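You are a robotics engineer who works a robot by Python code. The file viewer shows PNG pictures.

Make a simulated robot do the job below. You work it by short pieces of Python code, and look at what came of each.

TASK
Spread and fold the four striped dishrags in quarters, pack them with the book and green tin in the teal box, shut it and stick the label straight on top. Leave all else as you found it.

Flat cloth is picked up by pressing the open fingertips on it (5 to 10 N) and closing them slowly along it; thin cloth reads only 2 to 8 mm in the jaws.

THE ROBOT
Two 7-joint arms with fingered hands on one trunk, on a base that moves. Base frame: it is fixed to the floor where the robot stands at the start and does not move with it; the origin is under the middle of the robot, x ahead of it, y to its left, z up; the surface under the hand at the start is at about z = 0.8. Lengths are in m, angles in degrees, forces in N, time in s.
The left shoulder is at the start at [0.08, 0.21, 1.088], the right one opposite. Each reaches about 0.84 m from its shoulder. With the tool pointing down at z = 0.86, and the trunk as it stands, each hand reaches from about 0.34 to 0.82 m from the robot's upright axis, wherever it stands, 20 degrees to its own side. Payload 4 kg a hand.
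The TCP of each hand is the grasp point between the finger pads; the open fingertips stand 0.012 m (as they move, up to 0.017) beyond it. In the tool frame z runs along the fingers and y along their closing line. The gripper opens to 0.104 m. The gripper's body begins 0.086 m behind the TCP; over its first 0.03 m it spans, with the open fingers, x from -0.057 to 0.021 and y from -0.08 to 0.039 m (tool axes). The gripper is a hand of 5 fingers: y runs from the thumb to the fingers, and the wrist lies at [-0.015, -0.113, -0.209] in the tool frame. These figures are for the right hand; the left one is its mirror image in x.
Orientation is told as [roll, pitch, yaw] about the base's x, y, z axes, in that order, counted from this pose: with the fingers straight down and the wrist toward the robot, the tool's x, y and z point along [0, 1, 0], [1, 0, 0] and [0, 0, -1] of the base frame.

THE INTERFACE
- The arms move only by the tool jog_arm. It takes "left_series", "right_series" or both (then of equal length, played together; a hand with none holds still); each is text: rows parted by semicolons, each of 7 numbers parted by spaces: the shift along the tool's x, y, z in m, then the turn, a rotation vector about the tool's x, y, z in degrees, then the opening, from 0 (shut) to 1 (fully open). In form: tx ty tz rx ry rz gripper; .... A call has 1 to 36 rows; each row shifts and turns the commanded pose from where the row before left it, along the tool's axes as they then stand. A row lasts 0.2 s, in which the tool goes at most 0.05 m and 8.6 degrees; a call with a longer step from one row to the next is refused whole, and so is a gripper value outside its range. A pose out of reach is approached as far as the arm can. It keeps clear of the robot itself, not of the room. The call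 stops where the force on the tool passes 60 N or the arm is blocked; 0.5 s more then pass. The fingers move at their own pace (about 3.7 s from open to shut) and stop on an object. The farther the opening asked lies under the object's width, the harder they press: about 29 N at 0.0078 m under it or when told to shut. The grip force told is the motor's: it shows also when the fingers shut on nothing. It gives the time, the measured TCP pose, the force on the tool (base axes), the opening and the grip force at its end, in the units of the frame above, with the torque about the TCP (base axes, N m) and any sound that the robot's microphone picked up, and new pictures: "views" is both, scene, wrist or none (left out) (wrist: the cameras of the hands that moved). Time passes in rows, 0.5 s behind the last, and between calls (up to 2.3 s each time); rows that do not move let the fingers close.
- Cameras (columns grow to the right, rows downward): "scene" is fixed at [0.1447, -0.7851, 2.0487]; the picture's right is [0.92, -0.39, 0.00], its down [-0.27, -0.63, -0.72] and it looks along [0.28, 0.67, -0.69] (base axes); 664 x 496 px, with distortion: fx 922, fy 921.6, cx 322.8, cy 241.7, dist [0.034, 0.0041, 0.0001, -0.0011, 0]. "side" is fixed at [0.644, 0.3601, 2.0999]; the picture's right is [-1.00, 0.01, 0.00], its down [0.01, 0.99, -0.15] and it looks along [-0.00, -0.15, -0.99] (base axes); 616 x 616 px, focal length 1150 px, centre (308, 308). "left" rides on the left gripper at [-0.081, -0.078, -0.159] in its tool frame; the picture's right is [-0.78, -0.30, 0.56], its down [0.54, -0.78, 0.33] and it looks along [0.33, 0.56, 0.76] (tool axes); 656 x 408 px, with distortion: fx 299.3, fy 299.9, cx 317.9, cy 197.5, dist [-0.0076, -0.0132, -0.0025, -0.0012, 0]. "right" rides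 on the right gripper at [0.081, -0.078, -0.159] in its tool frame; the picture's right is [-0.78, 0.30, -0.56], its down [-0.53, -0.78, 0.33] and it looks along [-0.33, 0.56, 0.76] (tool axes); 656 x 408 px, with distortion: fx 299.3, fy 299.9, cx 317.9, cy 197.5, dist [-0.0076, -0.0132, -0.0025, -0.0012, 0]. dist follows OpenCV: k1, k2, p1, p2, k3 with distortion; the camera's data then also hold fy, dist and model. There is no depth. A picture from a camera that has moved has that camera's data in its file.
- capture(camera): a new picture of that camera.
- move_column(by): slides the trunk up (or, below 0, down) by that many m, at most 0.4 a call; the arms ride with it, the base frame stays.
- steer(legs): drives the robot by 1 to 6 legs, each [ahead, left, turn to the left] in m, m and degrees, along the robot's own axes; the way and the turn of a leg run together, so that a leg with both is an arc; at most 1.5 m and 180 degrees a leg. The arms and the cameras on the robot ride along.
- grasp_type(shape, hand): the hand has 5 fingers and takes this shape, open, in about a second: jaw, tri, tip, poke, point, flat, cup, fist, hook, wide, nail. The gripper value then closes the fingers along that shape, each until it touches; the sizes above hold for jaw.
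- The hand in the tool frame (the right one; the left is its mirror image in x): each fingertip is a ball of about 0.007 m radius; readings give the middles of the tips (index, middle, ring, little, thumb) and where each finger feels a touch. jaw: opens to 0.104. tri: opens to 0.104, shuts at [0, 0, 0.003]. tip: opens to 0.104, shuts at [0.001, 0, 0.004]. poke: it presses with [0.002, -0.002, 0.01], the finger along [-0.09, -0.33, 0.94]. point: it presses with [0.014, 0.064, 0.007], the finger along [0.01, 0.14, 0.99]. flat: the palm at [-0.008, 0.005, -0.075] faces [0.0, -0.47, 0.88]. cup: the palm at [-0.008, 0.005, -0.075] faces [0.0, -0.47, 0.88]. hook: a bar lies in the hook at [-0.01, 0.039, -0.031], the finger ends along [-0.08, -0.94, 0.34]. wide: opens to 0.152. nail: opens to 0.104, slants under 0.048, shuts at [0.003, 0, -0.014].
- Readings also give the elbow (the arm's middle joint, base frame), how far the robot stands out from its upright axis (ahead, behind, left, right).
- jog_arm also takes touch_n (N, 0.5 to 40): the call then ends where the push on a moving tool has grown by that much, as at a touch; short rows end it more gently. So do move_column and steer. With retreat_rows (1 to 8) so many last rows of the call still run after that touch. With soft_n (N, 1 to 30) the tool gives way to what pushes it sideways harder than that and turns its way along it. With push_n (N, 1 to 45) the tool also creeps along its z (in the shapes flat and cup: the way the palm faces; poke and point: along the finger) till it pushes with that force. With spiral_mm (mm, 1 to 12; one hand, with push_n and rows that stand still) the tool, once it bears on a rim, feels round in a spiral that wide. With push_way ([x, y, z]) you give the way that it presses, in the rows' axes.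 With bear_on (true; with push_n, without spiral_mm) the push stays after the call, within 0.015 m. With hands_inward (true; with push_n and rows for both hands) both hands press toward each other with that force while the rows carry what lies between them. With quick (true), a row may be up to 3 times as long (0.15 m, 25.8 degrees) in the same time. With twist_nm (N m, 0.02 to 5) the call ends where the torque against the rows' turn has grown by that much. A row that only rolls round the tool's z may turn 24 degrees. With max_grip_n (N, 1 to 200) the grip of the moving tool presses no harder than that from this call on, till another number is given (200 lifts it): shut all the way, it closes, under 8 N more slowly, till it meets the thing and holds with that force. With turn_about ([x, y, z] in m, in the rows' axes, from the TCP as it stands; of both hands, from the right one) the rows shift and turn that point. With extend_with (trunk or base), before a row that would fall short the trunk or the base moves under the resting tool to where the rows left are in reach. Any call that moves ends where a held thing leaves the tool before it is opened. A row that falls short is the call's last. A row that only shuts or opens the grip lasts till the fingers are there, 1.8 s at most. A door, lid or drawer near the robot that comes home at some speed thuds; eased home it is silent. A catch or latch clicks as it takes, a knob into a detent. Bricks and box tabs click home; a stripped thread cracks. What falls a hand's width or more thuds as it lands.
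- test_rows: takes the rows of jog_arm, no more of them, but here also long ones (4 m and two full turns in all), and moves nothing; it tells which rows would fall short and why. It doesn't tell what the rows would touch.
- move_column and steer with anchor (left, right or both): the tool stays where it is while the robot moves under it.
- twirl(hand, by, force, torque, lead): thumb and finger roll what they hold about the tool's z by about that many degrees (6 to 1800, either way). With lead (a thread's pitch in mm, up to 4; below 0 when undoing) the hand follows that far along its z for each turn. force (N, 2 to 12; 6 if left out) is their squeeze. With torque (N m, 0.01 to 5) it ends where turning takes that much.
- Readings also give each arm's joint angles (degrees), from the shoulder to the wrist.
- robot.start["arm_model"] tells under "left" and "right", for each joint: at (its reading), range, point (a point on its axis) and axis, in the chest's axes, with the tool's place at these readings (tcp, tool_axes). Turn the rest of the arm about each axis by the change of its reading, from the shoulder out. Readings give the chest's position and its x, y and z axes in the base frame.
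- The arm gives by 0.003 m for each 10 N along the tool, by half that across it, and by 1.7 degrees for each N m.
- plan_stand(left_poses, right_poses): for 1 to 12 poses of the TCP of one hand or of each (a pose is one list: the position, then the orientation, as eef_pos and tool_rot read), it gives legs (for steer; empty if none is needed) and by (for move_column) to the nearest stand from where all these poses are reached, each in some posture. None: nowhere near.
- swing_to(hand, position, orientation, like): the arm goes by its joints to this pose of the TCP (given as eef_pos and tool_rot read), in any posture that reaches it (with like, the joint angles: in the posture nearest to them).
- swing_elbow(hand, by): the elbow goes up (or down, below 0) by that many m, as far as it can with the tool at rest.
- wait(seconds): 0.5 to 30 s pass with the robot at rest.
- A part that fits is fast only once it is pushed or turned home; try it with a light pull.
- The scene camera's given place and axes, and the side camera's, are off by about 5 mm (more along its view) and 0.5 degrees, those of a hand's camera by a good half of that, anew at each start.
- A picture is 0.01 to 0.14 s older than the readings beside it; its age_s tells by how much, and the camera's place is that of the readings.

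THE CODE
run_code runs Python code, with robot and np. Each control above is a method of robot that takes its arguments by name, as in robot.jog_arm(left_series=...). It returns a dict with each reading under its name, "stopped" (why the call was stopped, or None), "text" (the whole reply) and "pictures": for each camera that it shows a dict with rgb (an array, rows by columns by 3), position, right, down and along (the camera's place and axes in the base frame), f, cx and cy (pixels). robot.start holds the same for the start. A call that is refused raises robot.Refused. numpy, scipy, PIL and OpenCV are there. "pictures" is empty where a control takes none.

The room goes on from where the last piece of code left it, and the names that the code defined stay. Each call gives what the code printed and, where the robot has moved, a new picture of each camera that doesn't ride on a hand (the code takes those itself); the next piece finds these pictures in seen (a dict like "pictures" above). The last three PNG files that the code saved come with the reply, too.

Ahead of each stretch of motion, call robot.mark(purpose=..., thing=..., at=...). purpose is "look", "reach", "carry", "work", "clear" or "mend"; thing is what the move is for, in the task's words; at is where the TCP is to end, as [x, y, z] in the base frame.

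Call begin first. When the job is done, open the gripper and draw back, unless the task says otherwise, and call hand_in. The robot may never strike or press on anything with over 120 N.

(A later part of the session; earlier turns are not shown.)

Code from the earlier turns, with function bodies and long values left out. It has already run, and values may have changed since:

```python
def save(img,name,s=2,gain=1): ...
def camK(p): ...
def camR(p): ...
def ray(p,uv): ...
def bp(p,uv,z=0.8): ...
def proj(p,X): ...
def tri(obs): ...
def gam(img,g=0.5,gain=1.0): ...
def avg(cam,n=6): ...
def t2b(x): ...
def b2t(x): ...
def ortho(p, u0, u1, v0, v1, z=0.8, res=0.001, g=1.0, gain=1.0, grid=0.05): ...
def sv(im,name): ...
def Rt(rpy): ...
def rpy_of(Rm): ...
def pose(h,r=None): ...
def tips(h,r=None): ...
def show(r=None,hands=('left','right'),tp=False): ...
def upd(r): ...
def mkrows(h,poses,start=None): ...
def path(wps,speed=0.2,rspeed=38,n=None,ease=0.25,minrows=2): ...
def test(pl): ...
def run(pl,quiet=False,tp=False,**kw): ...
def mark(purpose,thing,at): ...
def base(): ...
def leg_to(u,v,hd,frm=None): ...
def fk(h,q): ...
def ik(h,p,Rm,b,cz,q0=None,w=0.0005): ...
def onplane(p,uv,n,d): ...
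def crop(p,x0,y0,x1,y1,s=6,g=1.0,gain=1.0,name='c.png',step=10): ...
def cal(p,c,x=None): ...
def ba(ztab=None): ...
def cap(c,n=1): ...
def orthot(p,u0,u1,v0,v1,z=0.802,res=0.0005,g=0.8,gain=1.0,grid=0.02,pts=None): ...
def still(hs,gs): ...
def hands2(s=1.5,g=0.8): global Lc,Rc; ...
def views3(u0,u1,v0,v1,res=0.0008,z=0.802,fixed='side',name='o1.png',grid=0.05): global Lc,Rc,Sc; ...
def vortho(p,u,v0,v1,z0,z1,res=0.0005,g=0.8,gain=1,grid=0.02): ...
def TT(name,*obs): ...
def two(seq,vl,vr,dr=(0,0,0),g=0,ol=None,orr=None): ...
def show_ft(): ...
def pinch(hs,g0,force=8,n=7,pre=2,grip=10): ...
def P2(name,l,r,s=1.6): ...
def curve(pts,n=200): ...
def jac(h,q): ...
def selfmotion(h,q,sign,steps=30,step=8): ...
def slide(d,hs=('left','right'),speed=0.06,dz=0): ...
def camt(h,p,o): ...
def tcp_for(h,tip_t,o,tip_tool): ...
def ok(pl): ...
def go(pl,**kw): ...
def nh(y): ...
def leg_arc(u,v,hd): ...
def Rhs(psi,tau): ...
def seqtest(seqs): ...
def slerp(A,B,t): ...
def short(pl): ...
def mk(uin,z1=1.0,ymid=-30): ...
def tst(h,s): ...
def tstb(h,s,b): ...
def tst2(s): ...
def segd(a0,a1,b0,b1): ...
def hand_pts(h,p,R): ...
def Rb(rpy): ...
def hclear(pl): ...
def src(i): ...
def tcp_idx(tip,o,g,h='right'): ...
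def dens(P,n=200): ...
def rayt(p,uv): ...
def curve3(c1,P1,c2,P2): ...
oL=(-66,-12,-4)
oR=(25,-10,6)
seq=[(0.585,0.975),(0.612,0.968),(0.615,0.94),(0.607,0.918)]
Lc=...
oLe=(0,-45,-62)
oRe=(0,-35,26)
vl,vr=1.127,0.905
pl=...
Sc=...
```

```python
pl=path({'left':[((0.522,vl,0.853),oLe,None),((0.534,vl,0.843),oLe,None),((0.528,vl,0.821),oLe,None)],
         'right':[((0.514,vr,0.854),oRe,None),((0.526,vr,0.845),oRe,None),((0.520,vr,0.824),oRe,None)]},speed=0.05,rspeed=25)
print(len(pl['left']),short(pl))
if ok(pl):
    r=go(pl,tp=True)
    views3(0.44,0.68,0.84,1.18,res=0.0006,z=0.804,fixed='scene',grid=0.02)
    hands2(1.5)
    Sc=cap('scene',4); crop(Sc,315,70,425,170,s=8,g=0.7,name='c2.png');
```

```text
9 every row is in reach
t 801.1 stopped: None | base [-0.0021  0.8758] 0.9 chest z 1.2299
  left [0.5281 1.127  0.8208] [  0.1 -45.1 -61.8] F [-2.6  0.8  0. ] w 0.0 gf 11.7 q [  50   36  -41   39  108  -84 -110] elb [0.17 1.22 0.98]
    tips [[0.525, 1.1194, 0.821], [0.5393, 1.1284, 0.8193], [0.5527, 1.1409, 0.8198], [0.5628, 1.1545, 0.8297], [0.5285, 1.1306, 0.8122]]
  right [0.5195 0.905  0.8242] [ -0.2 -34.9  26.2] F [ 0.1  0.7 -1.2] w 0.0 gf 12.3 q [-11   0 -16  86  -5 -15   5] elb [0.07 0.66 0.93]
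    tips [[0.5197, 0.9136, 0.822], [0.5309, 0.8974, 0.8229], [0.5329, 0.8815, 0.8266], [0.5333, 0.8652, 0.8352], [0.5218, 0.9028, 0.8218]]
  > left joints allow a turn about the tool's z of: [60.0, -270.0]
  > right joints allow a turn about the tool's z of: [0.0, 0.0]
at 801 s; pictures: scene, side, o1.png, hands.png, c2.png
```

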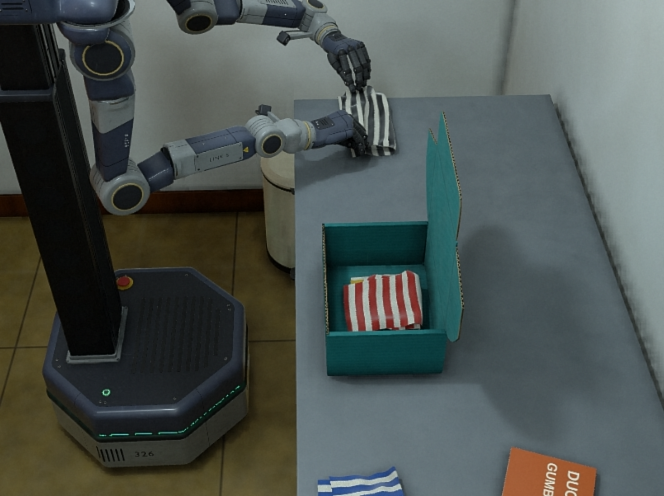

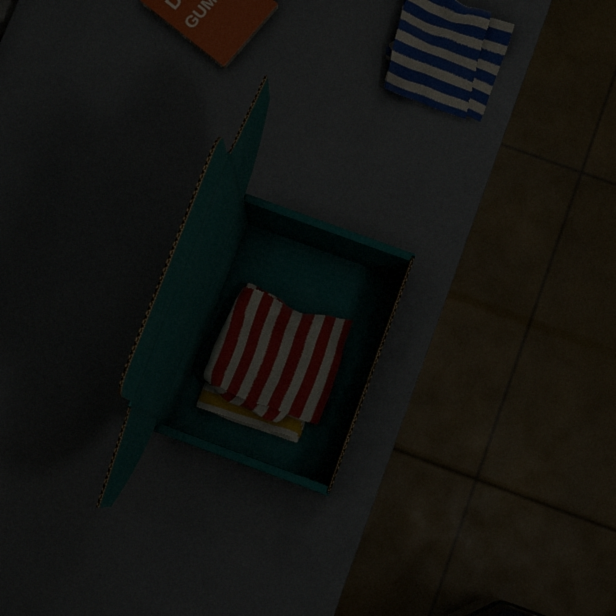

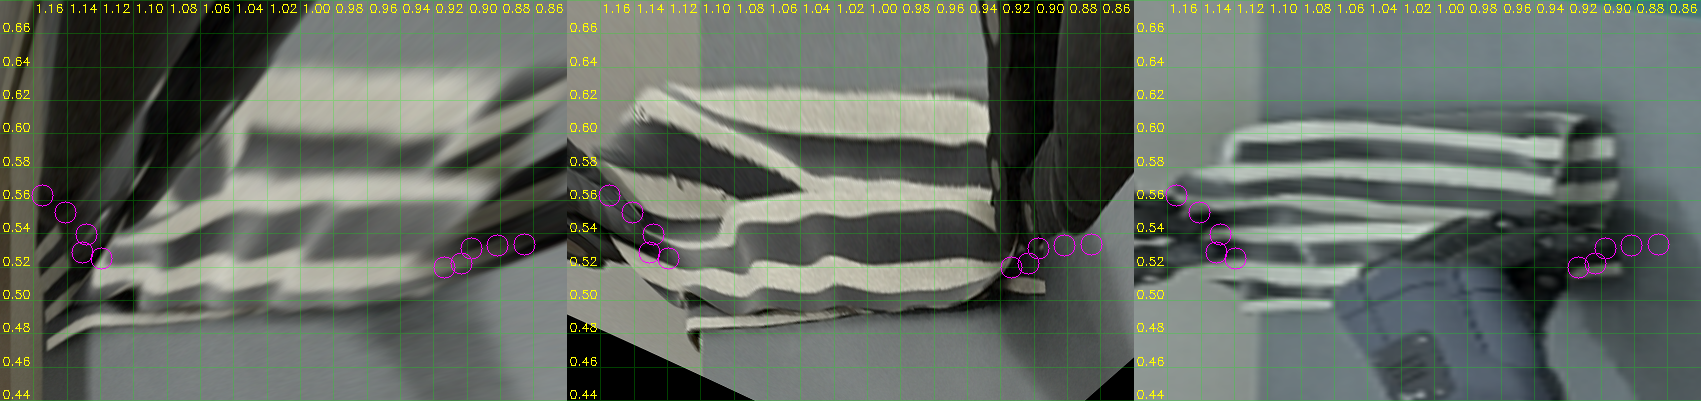

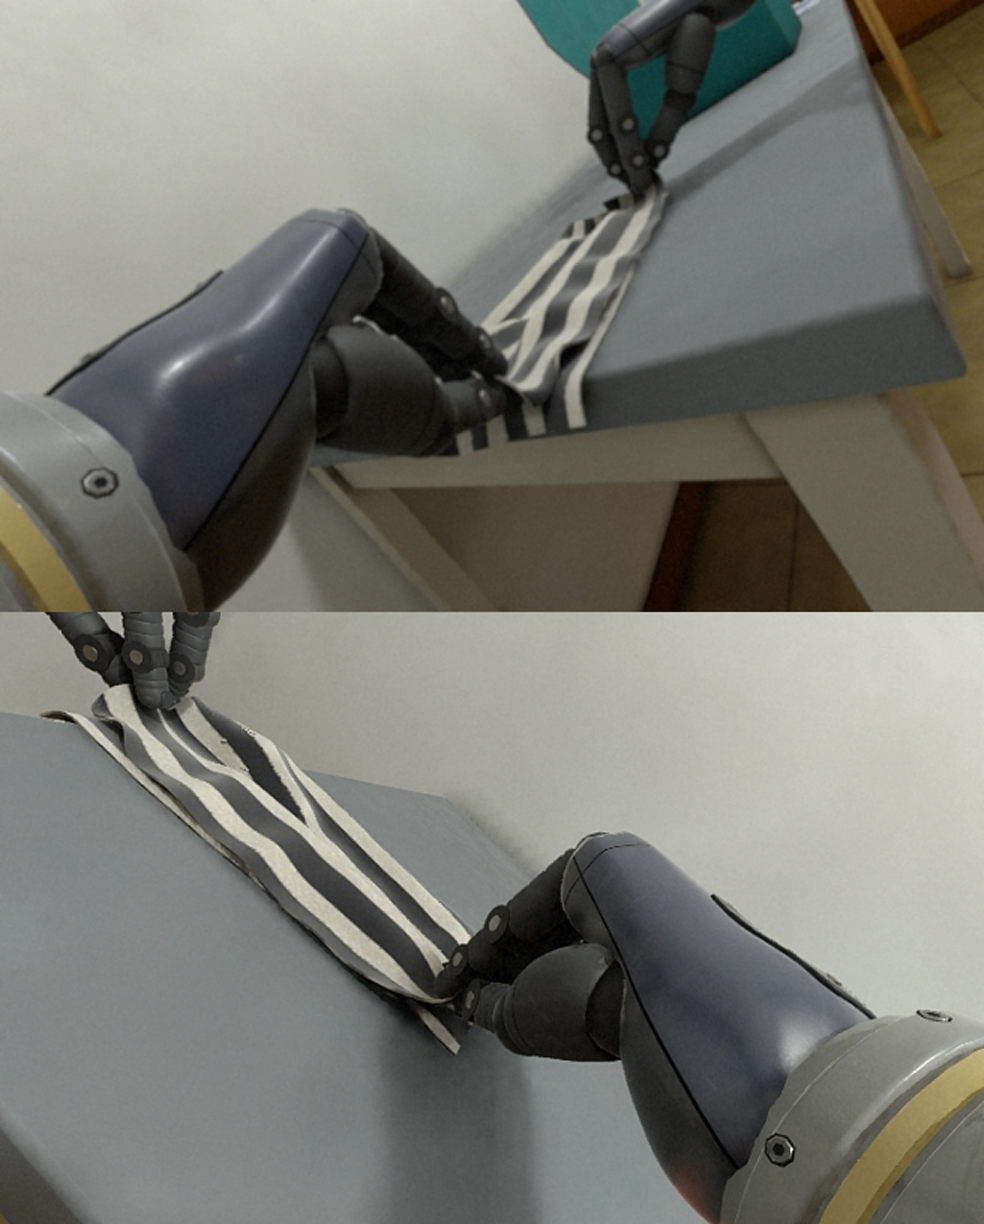

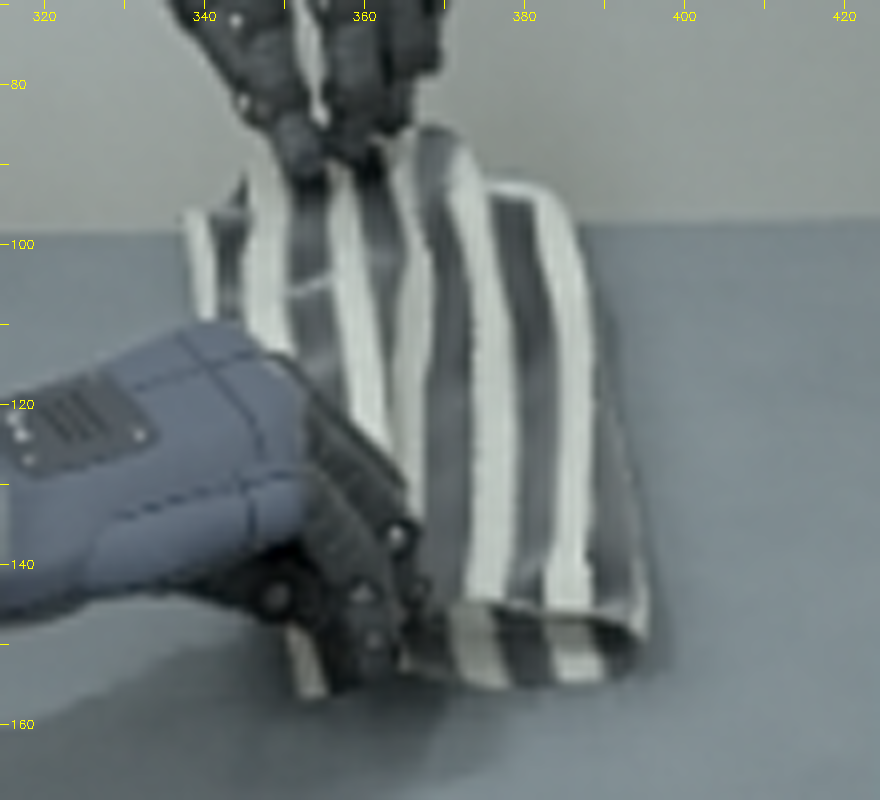

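```python
pl=path({'left':[((0.514,1.130,0.820),oLe,None)],'right':[((0.518,0.902,0.821),oRe,None)]},n=3)
rows={h:list(pl[h]) for h in pl}
for h in rows:
    p,R_,_=rows[h][-1]; y=R_[:,1]
    for g in (0.1,0.16,0.22,0.28,0.3): rows[h].append((p+y*0.052*max(0,g-0.06),R_,g))
    p2=rows[h][-1][0]; d=-R_[:,2].copy(); d[2]=0; d/=np.linalg.norm(d)
    for k,(s,dz) in enumerate([(0.008,0.001),(0.018,0.003),(0.03,0.007),(0.04,0.014)]):
        rows[h].append((p2+d*s+[0,0,dz if h=='right' else 0],R_,0.32))
print(short(rows))
mark('clear','black dishrag',rows['right'][-1][0])
r=go(rows,tp=True)
views3(0.44,0.68,0.84,1.18,res=0.0006,z=0.804,fixed='scene',grid=0.02)
hands2(1.5)
Sc=cap('scene',4); crop(Sc,315,70,425,170,s=8,g=0.7,name='c2.png');
```

```text
every row is in reach
t 804.5 stopped: None | base [-0.0021  0.8758] 0.9 chest z 1.2297
  left [0.499  1.1574 0.8286] [ -0.7 -44.9 -61.7] F [-3.2  0.8  0.5] w 0.033 gf 0.0 q [  57   35  -43   43  106  -89 -108] elb [0.15 1.23 0.98]
    tips [[0.5023, 1.1366, 0.8438], [0.5177, 1.1457, 0.8423], [0.532, 1.1563, 0.8448], [0.5419, 1.1697, 0.8549], [0.4918, 1.1703, 0.809]]
  right [0.4915 0.8891 0.8419] [ -0.2 -34.9  26.1] F [-0.7  0.2 -1.7] w 0.0328 gf 0.0 q [-10  -6 -14  95   1 -17  -3] elb [0.03 0.65 0.93]
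    tips [[0.5092, 0.9042, 0.8522], [0.5159, 0.8888, 0.8525], [0.5219, 0.8723, 0.8558], [0.5226, 0.8574, 0.8672], [0.4759, 0.8815, 0.8257]]
  > left joints allow a turn about the tool's z of: [70.0, -260.0]
  > right joints allow a turn about the tool's z of: [0.0, 0.0]
at 805 s; pictures: scene, side, o1.png, hands.png, c2.png
```

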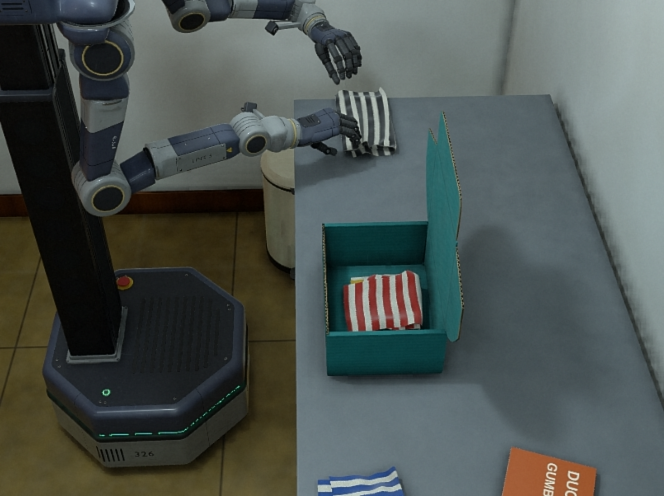

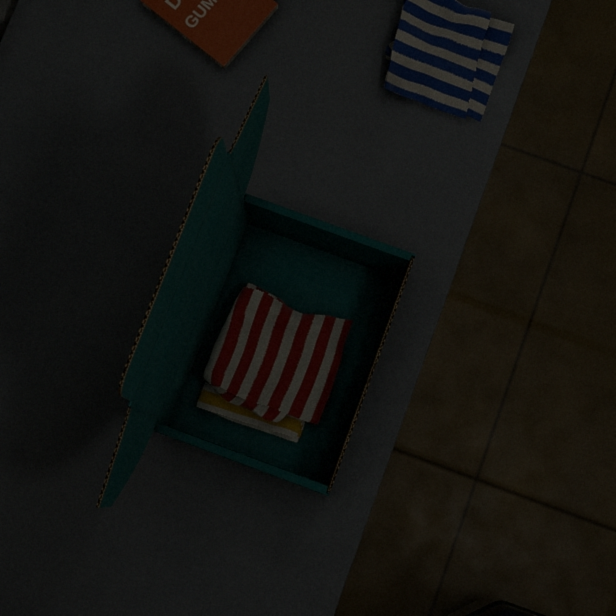

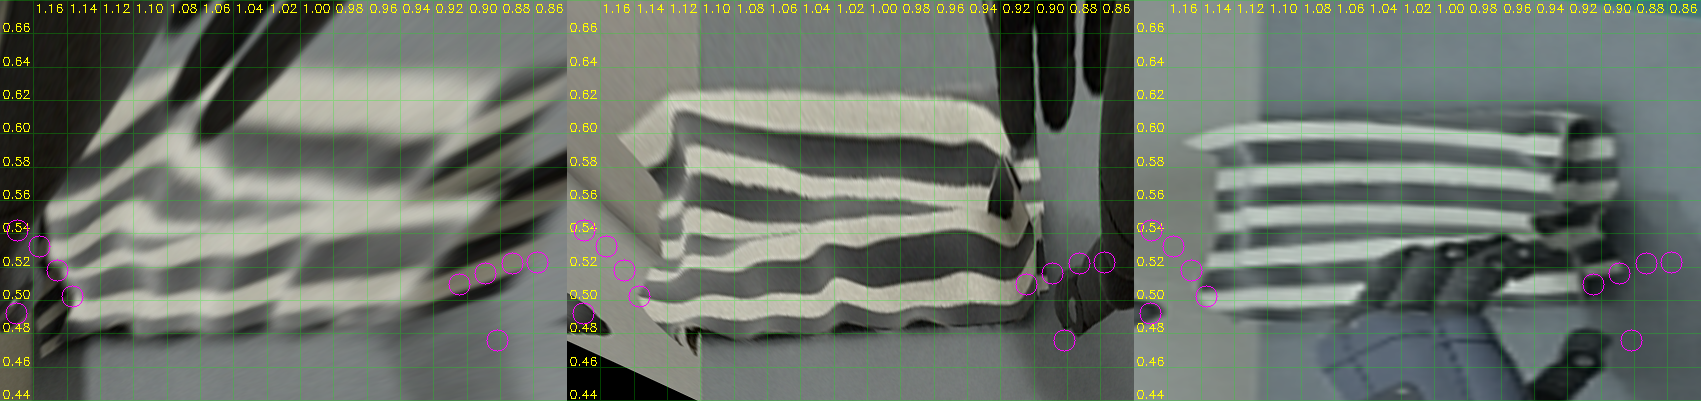

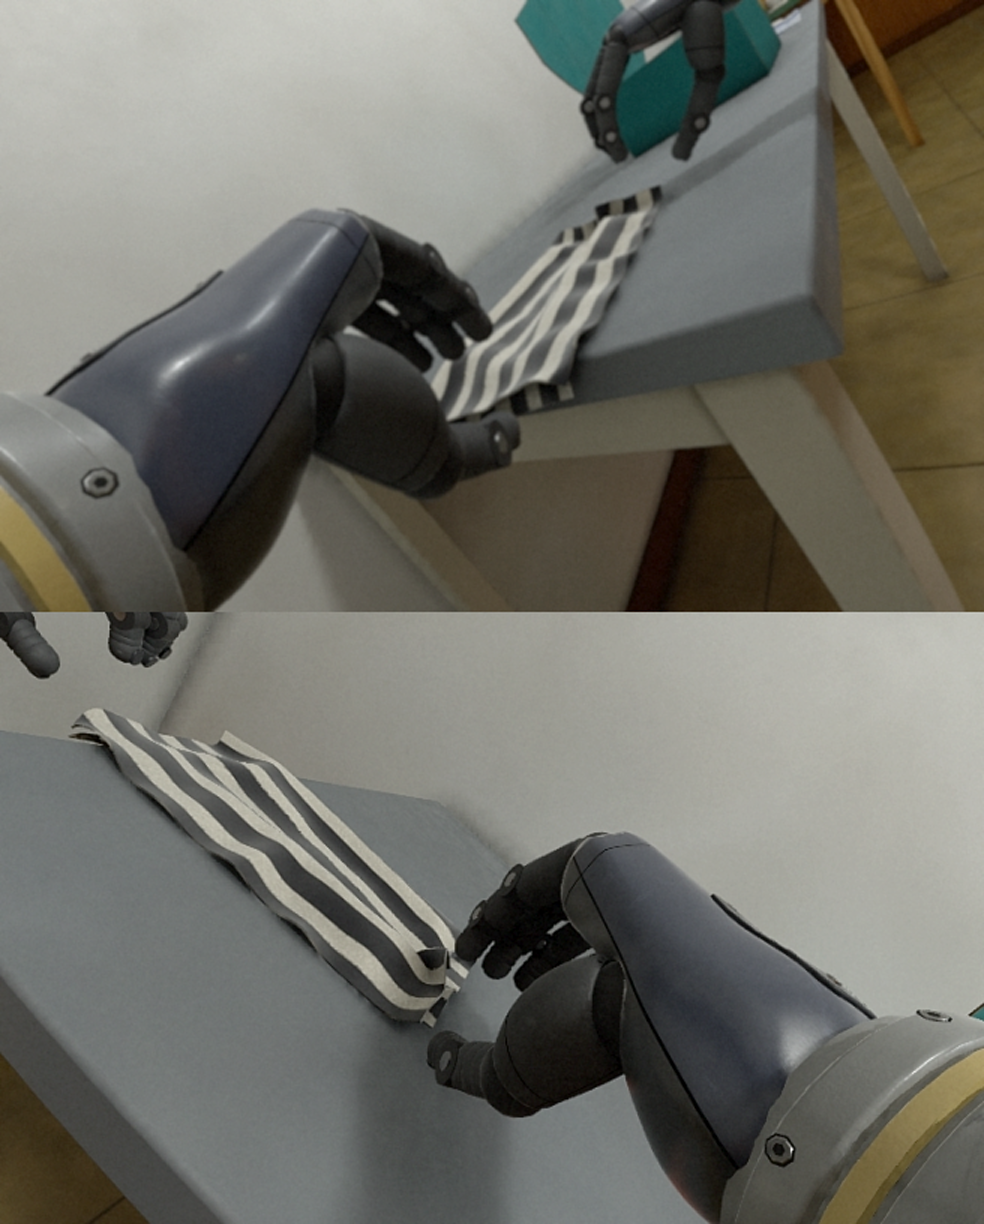

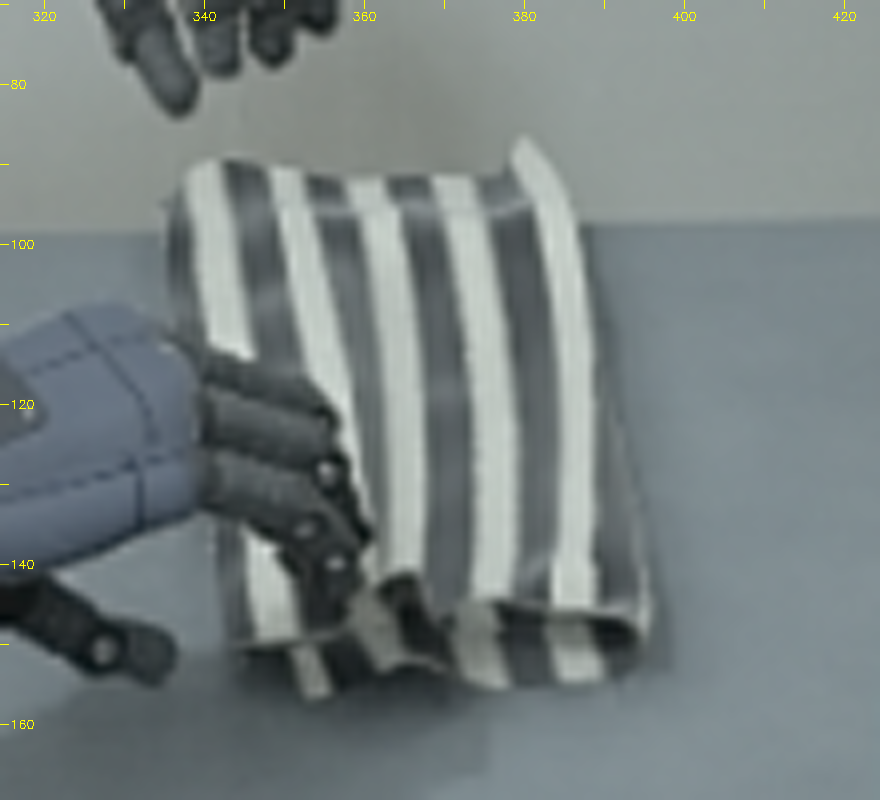

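```python
Lc=cap('left',4); Rc=cap('right',4)
crop(Lc,280,200,420,310,s=7,g=0.55,name='c1.png'); crop(Rc,30,50,170,130,s=7,g=0.6,name='c2.png')
for uv in [(0,79),(30,84),(210,112),(290,126)]: print('edge R',uv,np.round(b2t(bp(Rc,uv,0.8)),4))
for uv in [(385,243),(450,221),(538,198)]: print('edge L',uv,np.round(b2t(bp(Lc,uv,0.8)),4))
for uv in [(420,262),(560,238)]: print('low edge L',uv,np.round(b2t(bp(Lc,uv,0.775)),4))
```

```text
edge R (0, 79) [0.4426 1.1053 0.8   ]
edge R (30, 84) [0.4594 1.1048 0.8   ]
edge R (210, 112) [0.6631 1.108  0.8   ]
edge R (290, 126) [0.9544 1.1078 0.8   ]
edge L (385, 243) [0.4803 1.126  0.8   ]
edge L (450, 221) [0.4333 1.1214 0.8   ]
edge L (538, 198) [0.3879 1.1237 0.8   ]
low edge L (420, 262) [0.4701 1.12   0.775 ]
low edge L (560, 238) [0.3887 1.123  0.775 ]
at 805 s; pictures: c1.png, c2.png
```

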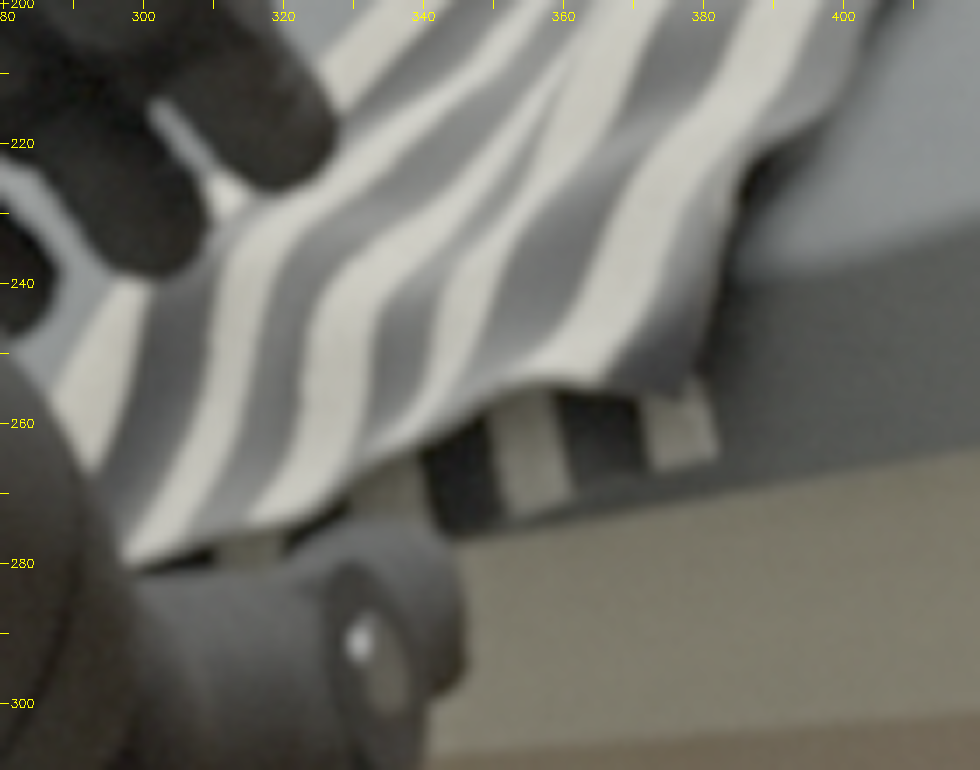

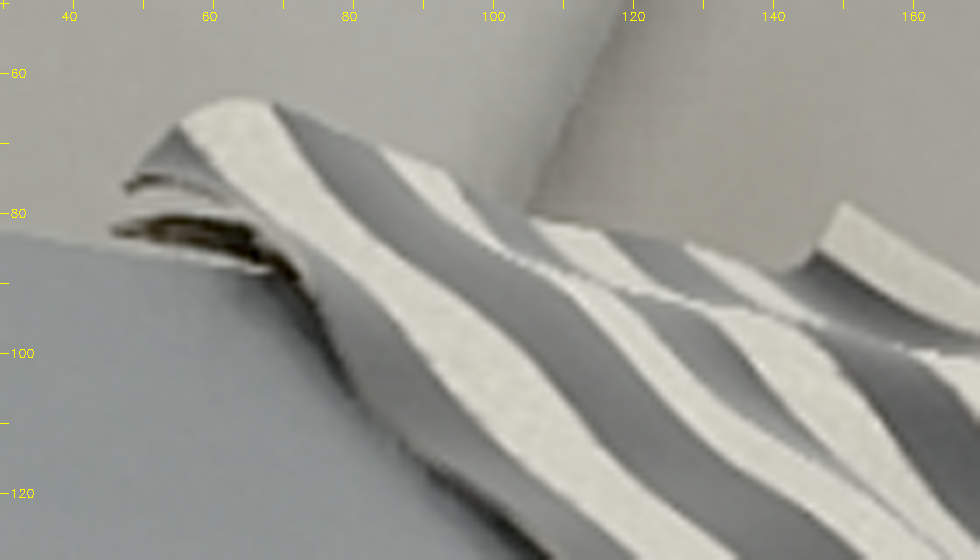

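```python
TT('C',(Lc,(382,265)),(Rc,(45,83)))
TT('D',(Lc,(377,256)),(Rc,(47,77)))
Sc=cap('scene',4)
TT('foldend',(Rc,(150,78)),(Sc,(380,86.5)))
for og in [(0,-52,-62),(0,-60,-60),(0,-66,-58),(0,-50,-70)]:
    print(og,tst('left',[((0.525,1.165,0.805),og),((0.543,1.122,0.797),og),((0.543,1.122,0.81),og),((0.53,1.11,0.92),og),((0.51,1.05,1.06),(-20,-10,-90))])[:200])
```

```text
C [0.4887 1.1323 0.7869] [[0.9, 0.5], [0.8, -0.5]]
D [0.488  1.1312 0.7937] [[1.8, 1.0], [1.6, -1.1]]
foldend [0.5947 1.1472 0.8058] [[-0.0, -0.1], [0.0, 0.0]]
(0, -52, -62) every row is in reach
(0, -60, -60) left hand would fall short: row 1, 2 (row 1: joint 4 at its end (1 is at the shoulder); short by 0.007 m and 3.0 degrees; another posture of the arm reaches the last pose; with extend_with the robot l
(0, -66, -58) left hand would fall short: row 1, 2, 3 (row 1: joint 4 at its end (1 is at the shoulder); short by 0.011 m and 6.0 degrees; another posture of the arm reaches the last pose; with extend_with the robo
(0, -50, -70) left hand would fall short: row 1, 2, 3 (row 1: joint 4 at its end (1 is at the shoulder); short by 0.008 m and 2.0 degrees; another posture of the arm reaches the last pose; with extend_with the robo
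at 805 s; pictures: scene, side
```

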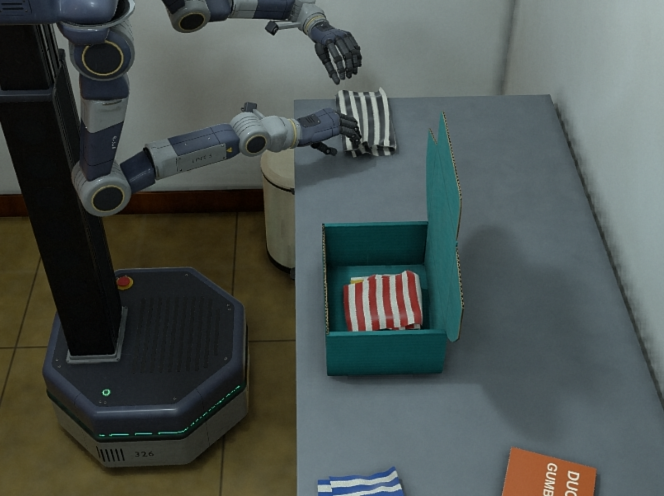

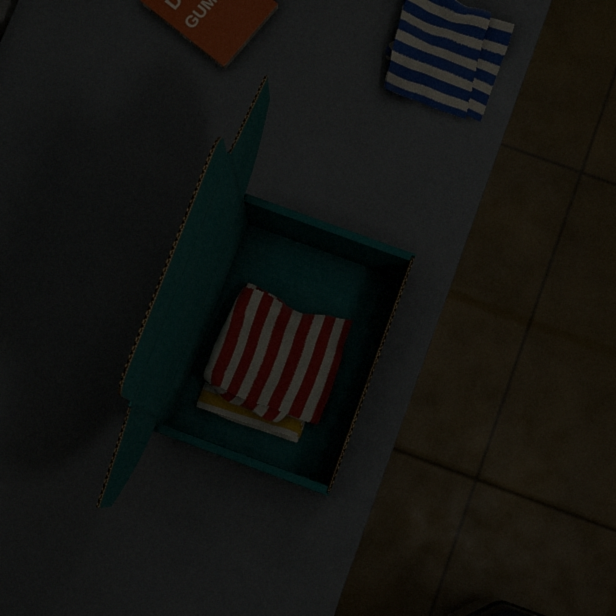

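```python
def tcp_th(tip,o,g):
    R_=Rt(o) if np.ndim(o)==1 else o
    return np.array(tip)-R_@np.array([0,-(0.008+0.052*g),0.002])
og=(0,-52,-62)
A1=tcp_th((0.525,1.158,0.772),og,0.6); A2=tcp_th((0.541,1.124,0.766),og,0.6)
pl=path({'left':[(A1,og,0.6),(A2,og,0.6)],'right':[((0.48,0.885,0.875),(0,-32,34),0.4),((0.47,0.90,0.93),(0,-25,45),0.4)]},speed=0.06)
print(A1,A2,len(pl['left']),short(pl))
```

```text
[0.5356 1.1381 0.8041] [0.5516 1.1041 0.7981] 12 every row is in reach
at 805 s; pictures: scene, side
```

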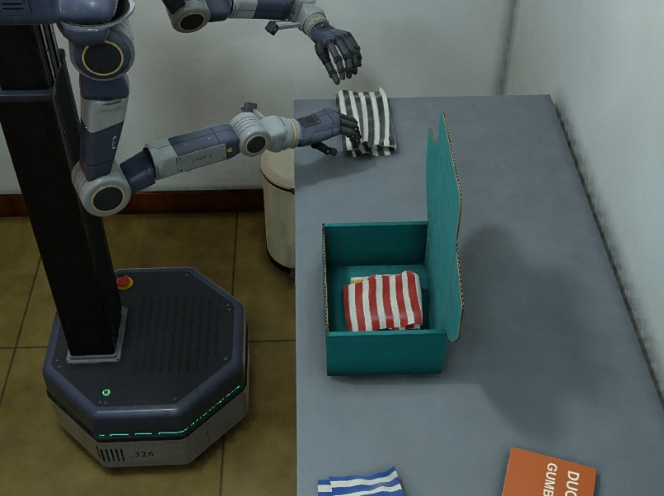

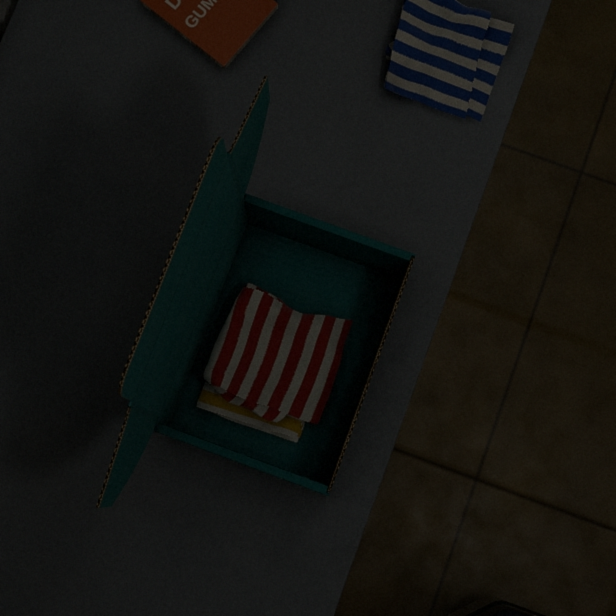

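```python
pl=path({'left':[(A1,og,0.6),(A2,og,0.6)]},speed=0.05)
mark('reach','black dishrag, end for the second fold',A2)
r=go(pl,tp=True)
Lc=cap('left',4); Rc=cap('right',4)
crop(Lc,240,150,440,350,s=5,g=0.5,name='c1.png'); crop(Rc,30,20,200,140,s=6,g=0.6,name='c2.png')
```

```text
t 807.2 stopped: None | base [-0.0021  0.8758] 0.9 chest z 1.2297
  left [0.5519 1.1044 0.7979] [  0.4 -51.9 -62.2] F [-3.1  1.5  0.2] w 0.0605 gf 0.1 q [  35   43  -34   14  117  -88 -126] elb [0.22 1.21 1.  ]
    tips [[0.5588, 1.0781, 0.8253], [0.5737, 1.0865, 0.8259], [0.5882, 1.0964, 0.829], [0.5961, 1.1102, 0.8381], [0.5419, 1.1248, 0.7654]]
  > left joints allow a turn about the tool's z of: [0.0, -250.0]
at 807 s; pictures: scene, side, c1.png, c2.png
```

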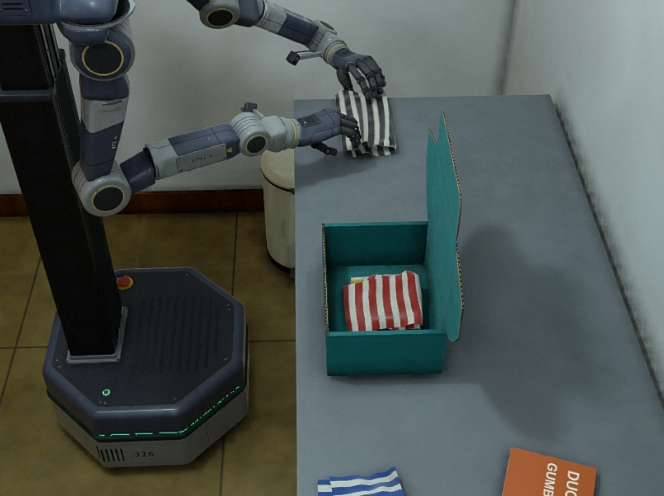

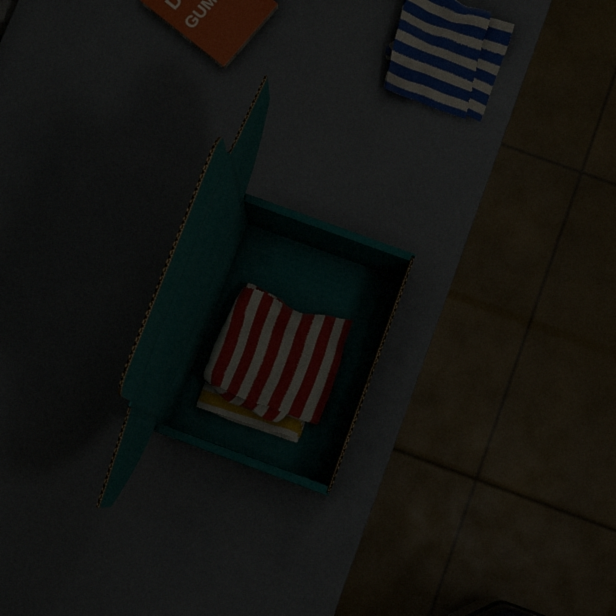

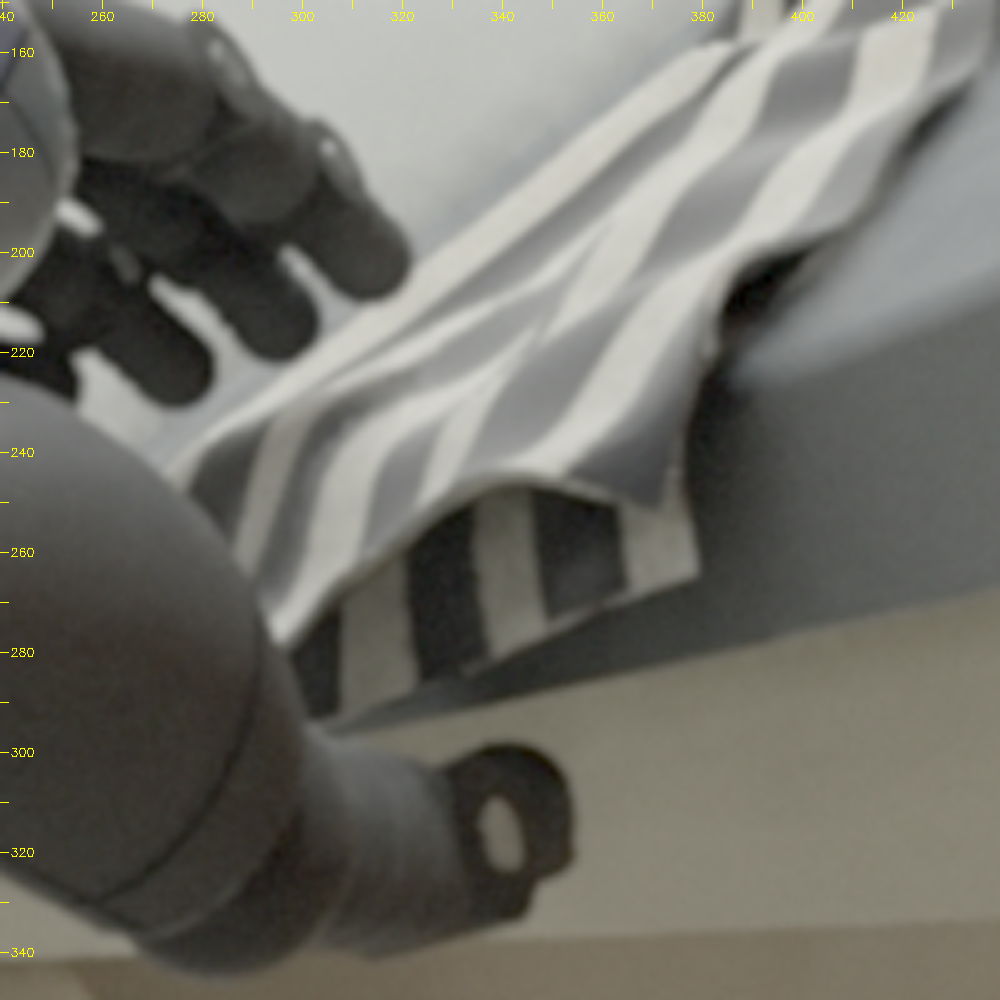

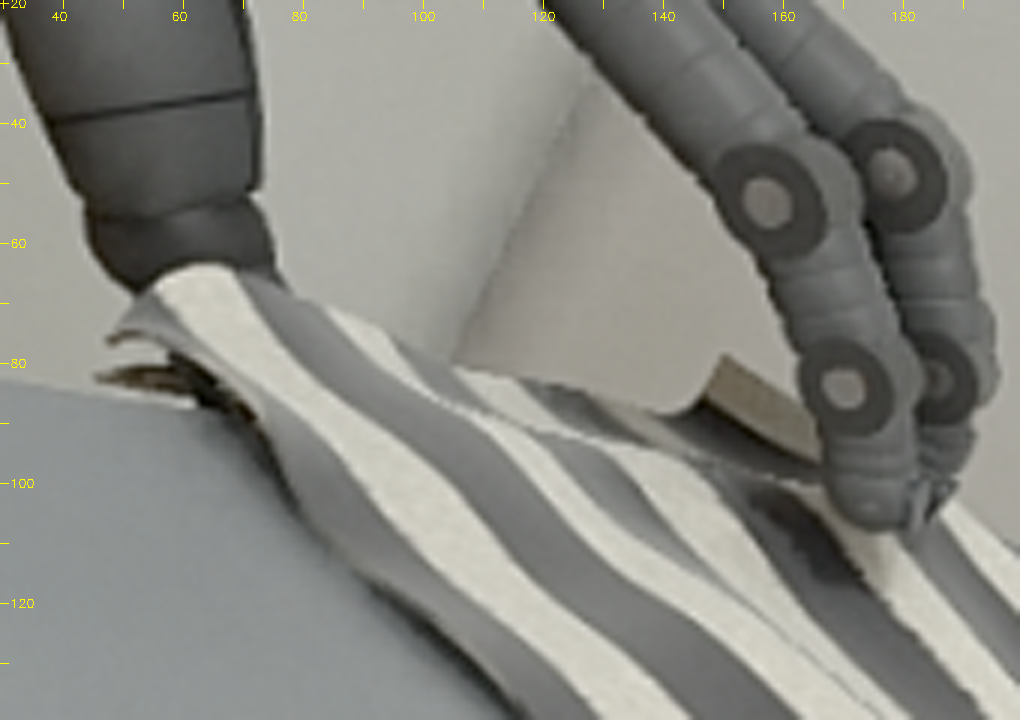

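```python
def onu(p,uv,u):
    a,d=rayt(p,uv); return a+d*(u-a[0])/d[0]
def onv(p,uv,v):
    a,d=rayt(p,uv); return a+d*(v-a[1])/d[1]
for uv,u in [((379,264),0.4887),((365,268),0.4965),((349,275),0.509),((337,280),0.521),((323,288),0.533),((308,293),0.545)]: print(uv,np.round(onu(Lc,uv,u),4))
for uv in [(388,225),(440,205)]: print('top',np.round(b2t(bp(Lc,uv,0.8)),4))
for uv in [(330,291),(440,268)]: print('low',np.round(b2t(bp(Lc,uv,0.775)),4))
print(np.round(b2t(np.array(Lc['position'])),3))
```

```text
(379, 264) [0.4887 1.132  0.7879]
(365, 268) [0.4965 1.1329 0.7884]
(349, 275) [0.509  1.1326 0.7871]
(337, 280) [0.521  1.1313 0.7856]
(323, 288) [0.533  1.1331 0.7842]
(308, 293) [0.545  1.1353 0.7847]
top [0.4784 1.1245 0.8   ]
top [0.4526 1.1262 0.8   ]
low [0.5465 1.1216 0.775 ]
low [0.4696 1.1241 0.775 ]
[0.398 1.221 0.831]
at 807 s; pictures: none, as the robot has not moved
```

```python
Sc=cap('scene',4)
crop(Lc,500,130,656,300,s=5,g=0.7,name='c1.png'); crop(Sc,280,88,320,112,s=20,g=0.8,name='c2.png');
```

```text
at 807 s; pictures: c1.png, c2.png
```

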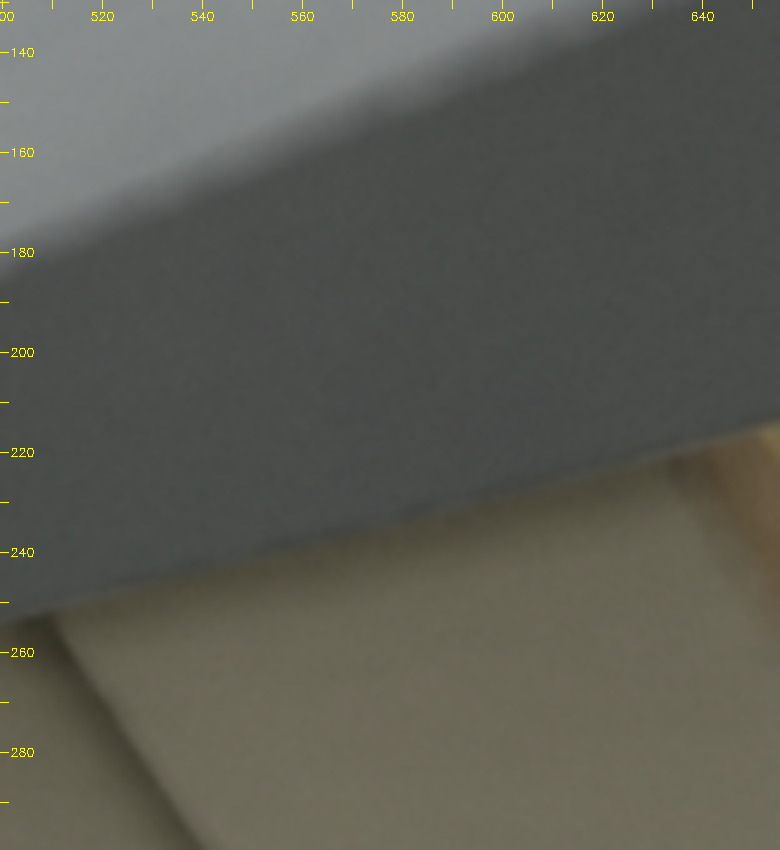

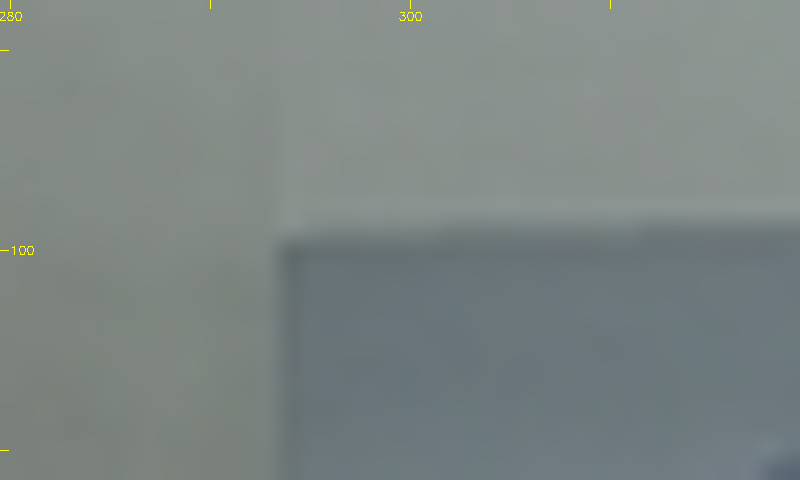

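```python
rows=[]
gs=[0.55,0.495,0.44,0.385,0.33,0.275,0.22,0.165,0.11,0.055,0.0,0.0,0.0,0.0]
zs=[0.770,0.776,0.782,0.787,0.792,0.796,0.799,0.802,0.804,0.805,0.806,0.806,0.806,0.806]
vs=[1.1258,1.1262,1.1262,1.126,1.1255,1.1245,1.123,1.1215,1.120,1.119,1.119,1.119,1.119,1.119]
for k,(g,z,v) in enumerate(zip(gs,zs,vs)):
    gl=([0.58]+gs)[k]
    rows.append((tcp_th((0.5425,v,z),og,gl),Rt(og),g))
print(short({'left':rows}))
r=go({'left':rows},tp=True,max_grip_n=12)
Lc=cap('left',4); Rc=cap('right',4)
crop(Lc,240,150,440,350,s=5,g=0.5,name='c1.png'); crop(Rc,30,20,200,140,s=6,g=0.6,name='c2.png')
```

```text
every row is in reach
t 810.9 stopped: None | base [-0.0021  0.8758] 0.9 chest z 1.2303
  left [0.5441 1.1161 0.8146] [  0.4 -51.9 -62.2] F [-3.4  1.1  1.9] w 0.007 gf 5.5 q [  41   40  -38   23  118  -88 -120] elb [0.2  1.22 0.99]
    tips [[0.5414, 1.107, 0.8185], [0.5572, 1.1149, 0.8184], [0.57, 1.1263, 0.8165], [0.5793, 1.1419, 0.8263], [0.5407, 1.1192, 0.807]]
  > left_mean force: [-2.63, 2.34, 1.9]
  > left_touch: [-, -, -, -, [-0.0036, -0.0105, 0.0103]]
  > right_mean force: [-0.66, 0.36, -1.68]
  > left joints allow a turn about the tool's z of: [10.0, -260.0]
at 811 s; pictures: scene, side, c1.png, c2.png
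```

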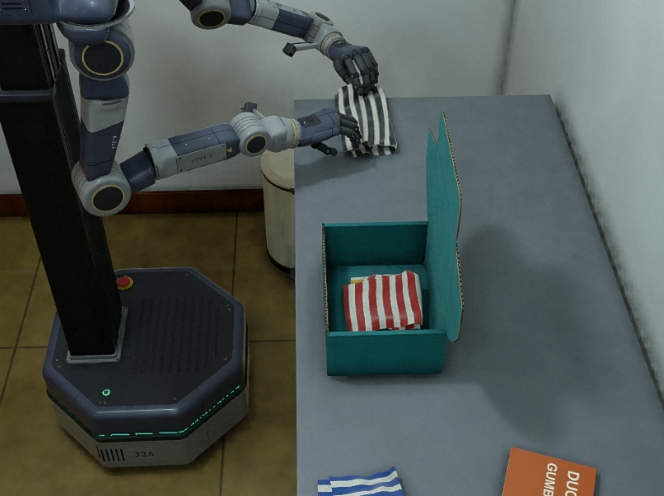

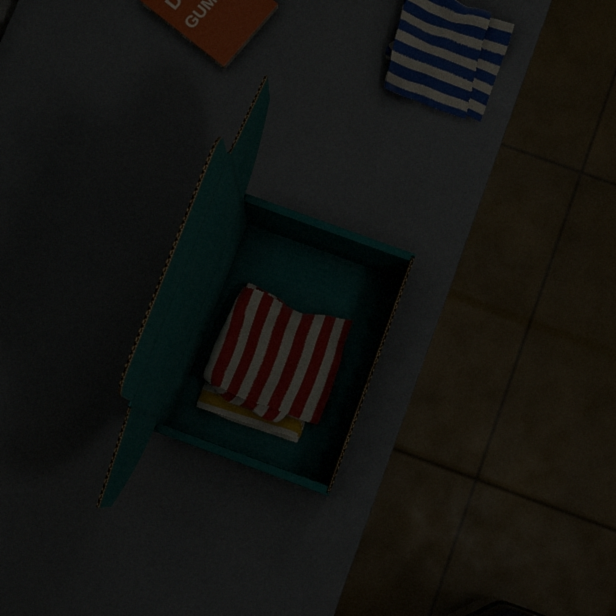

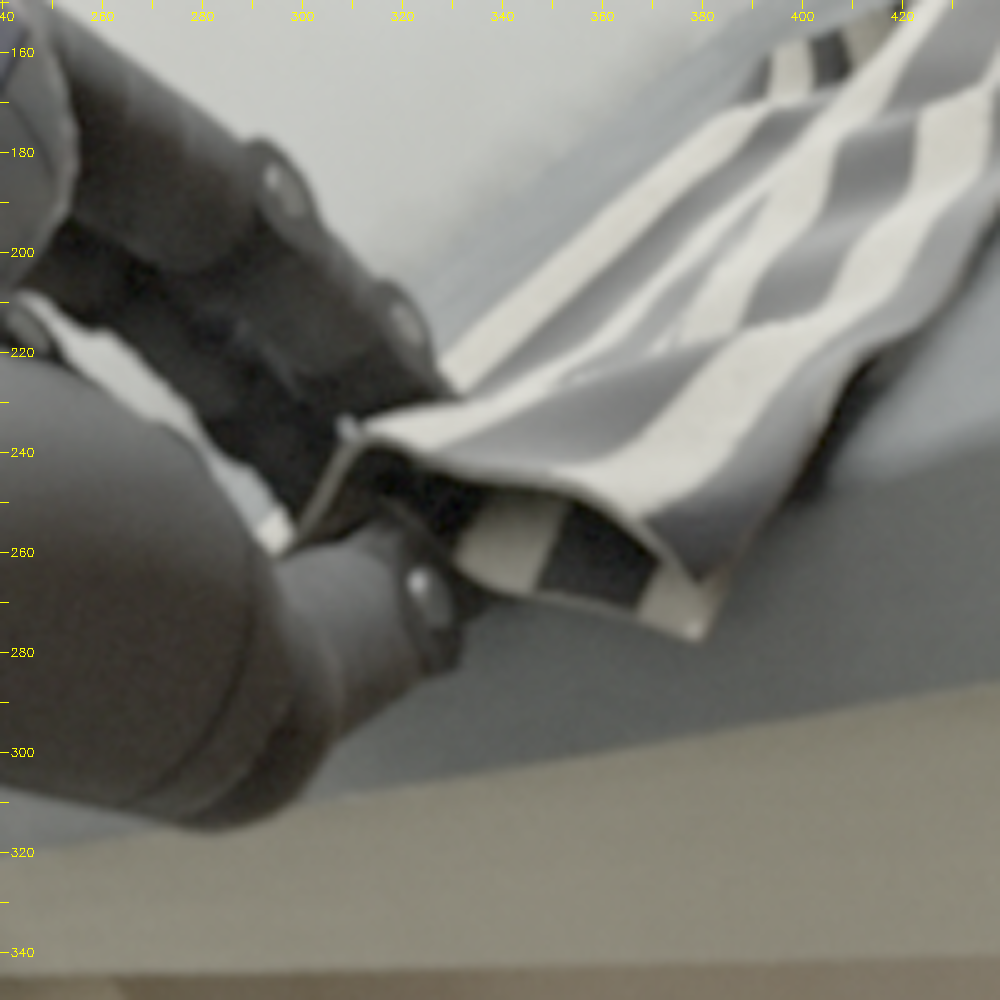

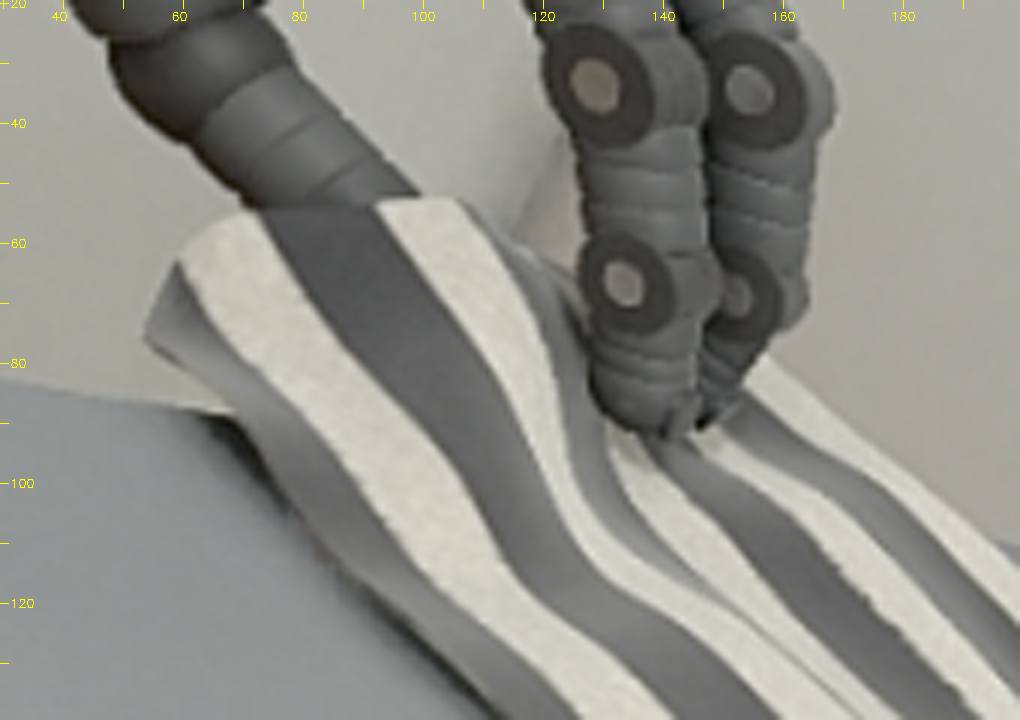

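```python
oH=(25,-22,-90)
WL=[((0.538,1.114,0.88),(0,-50,-64),None),((0.505,1.075,1.02),(12,-36,-78),None),((0.458,1.021,1.15),oH,None)]
WR=[((0.475,0.875,0.88),(0,-32,32),0.4),((0.43,0.85,0.95),(0,-22,46),0.5),((0.388,0.825,1.0),(0,-14,58),0.6)]
pl=path({'left':WL,'right':WR},speed=0.15)
print(len(pl['left']),short(pl),hclear(pl))
bb=(0.06,0.265); d=np.r_[base()[:2]-np.array(bb),0]
s=[(a,b) for a,b,c in WL]+[(np.array(p)+d,o_) for p,o_ in [((0.548,0.40,1.12),(25,-12,-90)),((0.548,0.40,1.05),(25,-8,-90)),((0.548,0.52,0.95),(25,-8,-90)),((0.548,0.42,0.85),(25,0,-90)),((0.548,0.42,0.84),(25,8,-90))]]
print(tst('left',s)[:300])
```

```text
17 every row is in reach [0.24, 0.24, 0.24, 0.25, 0.25, 0.25, 0.25, 0.25, 0.25, 0.25, 0.25, 0.24, 0.24, 0.23, 0.23, 0.23, 0.23]
every row is in reach
at 811 s; pictures: scene, side
```

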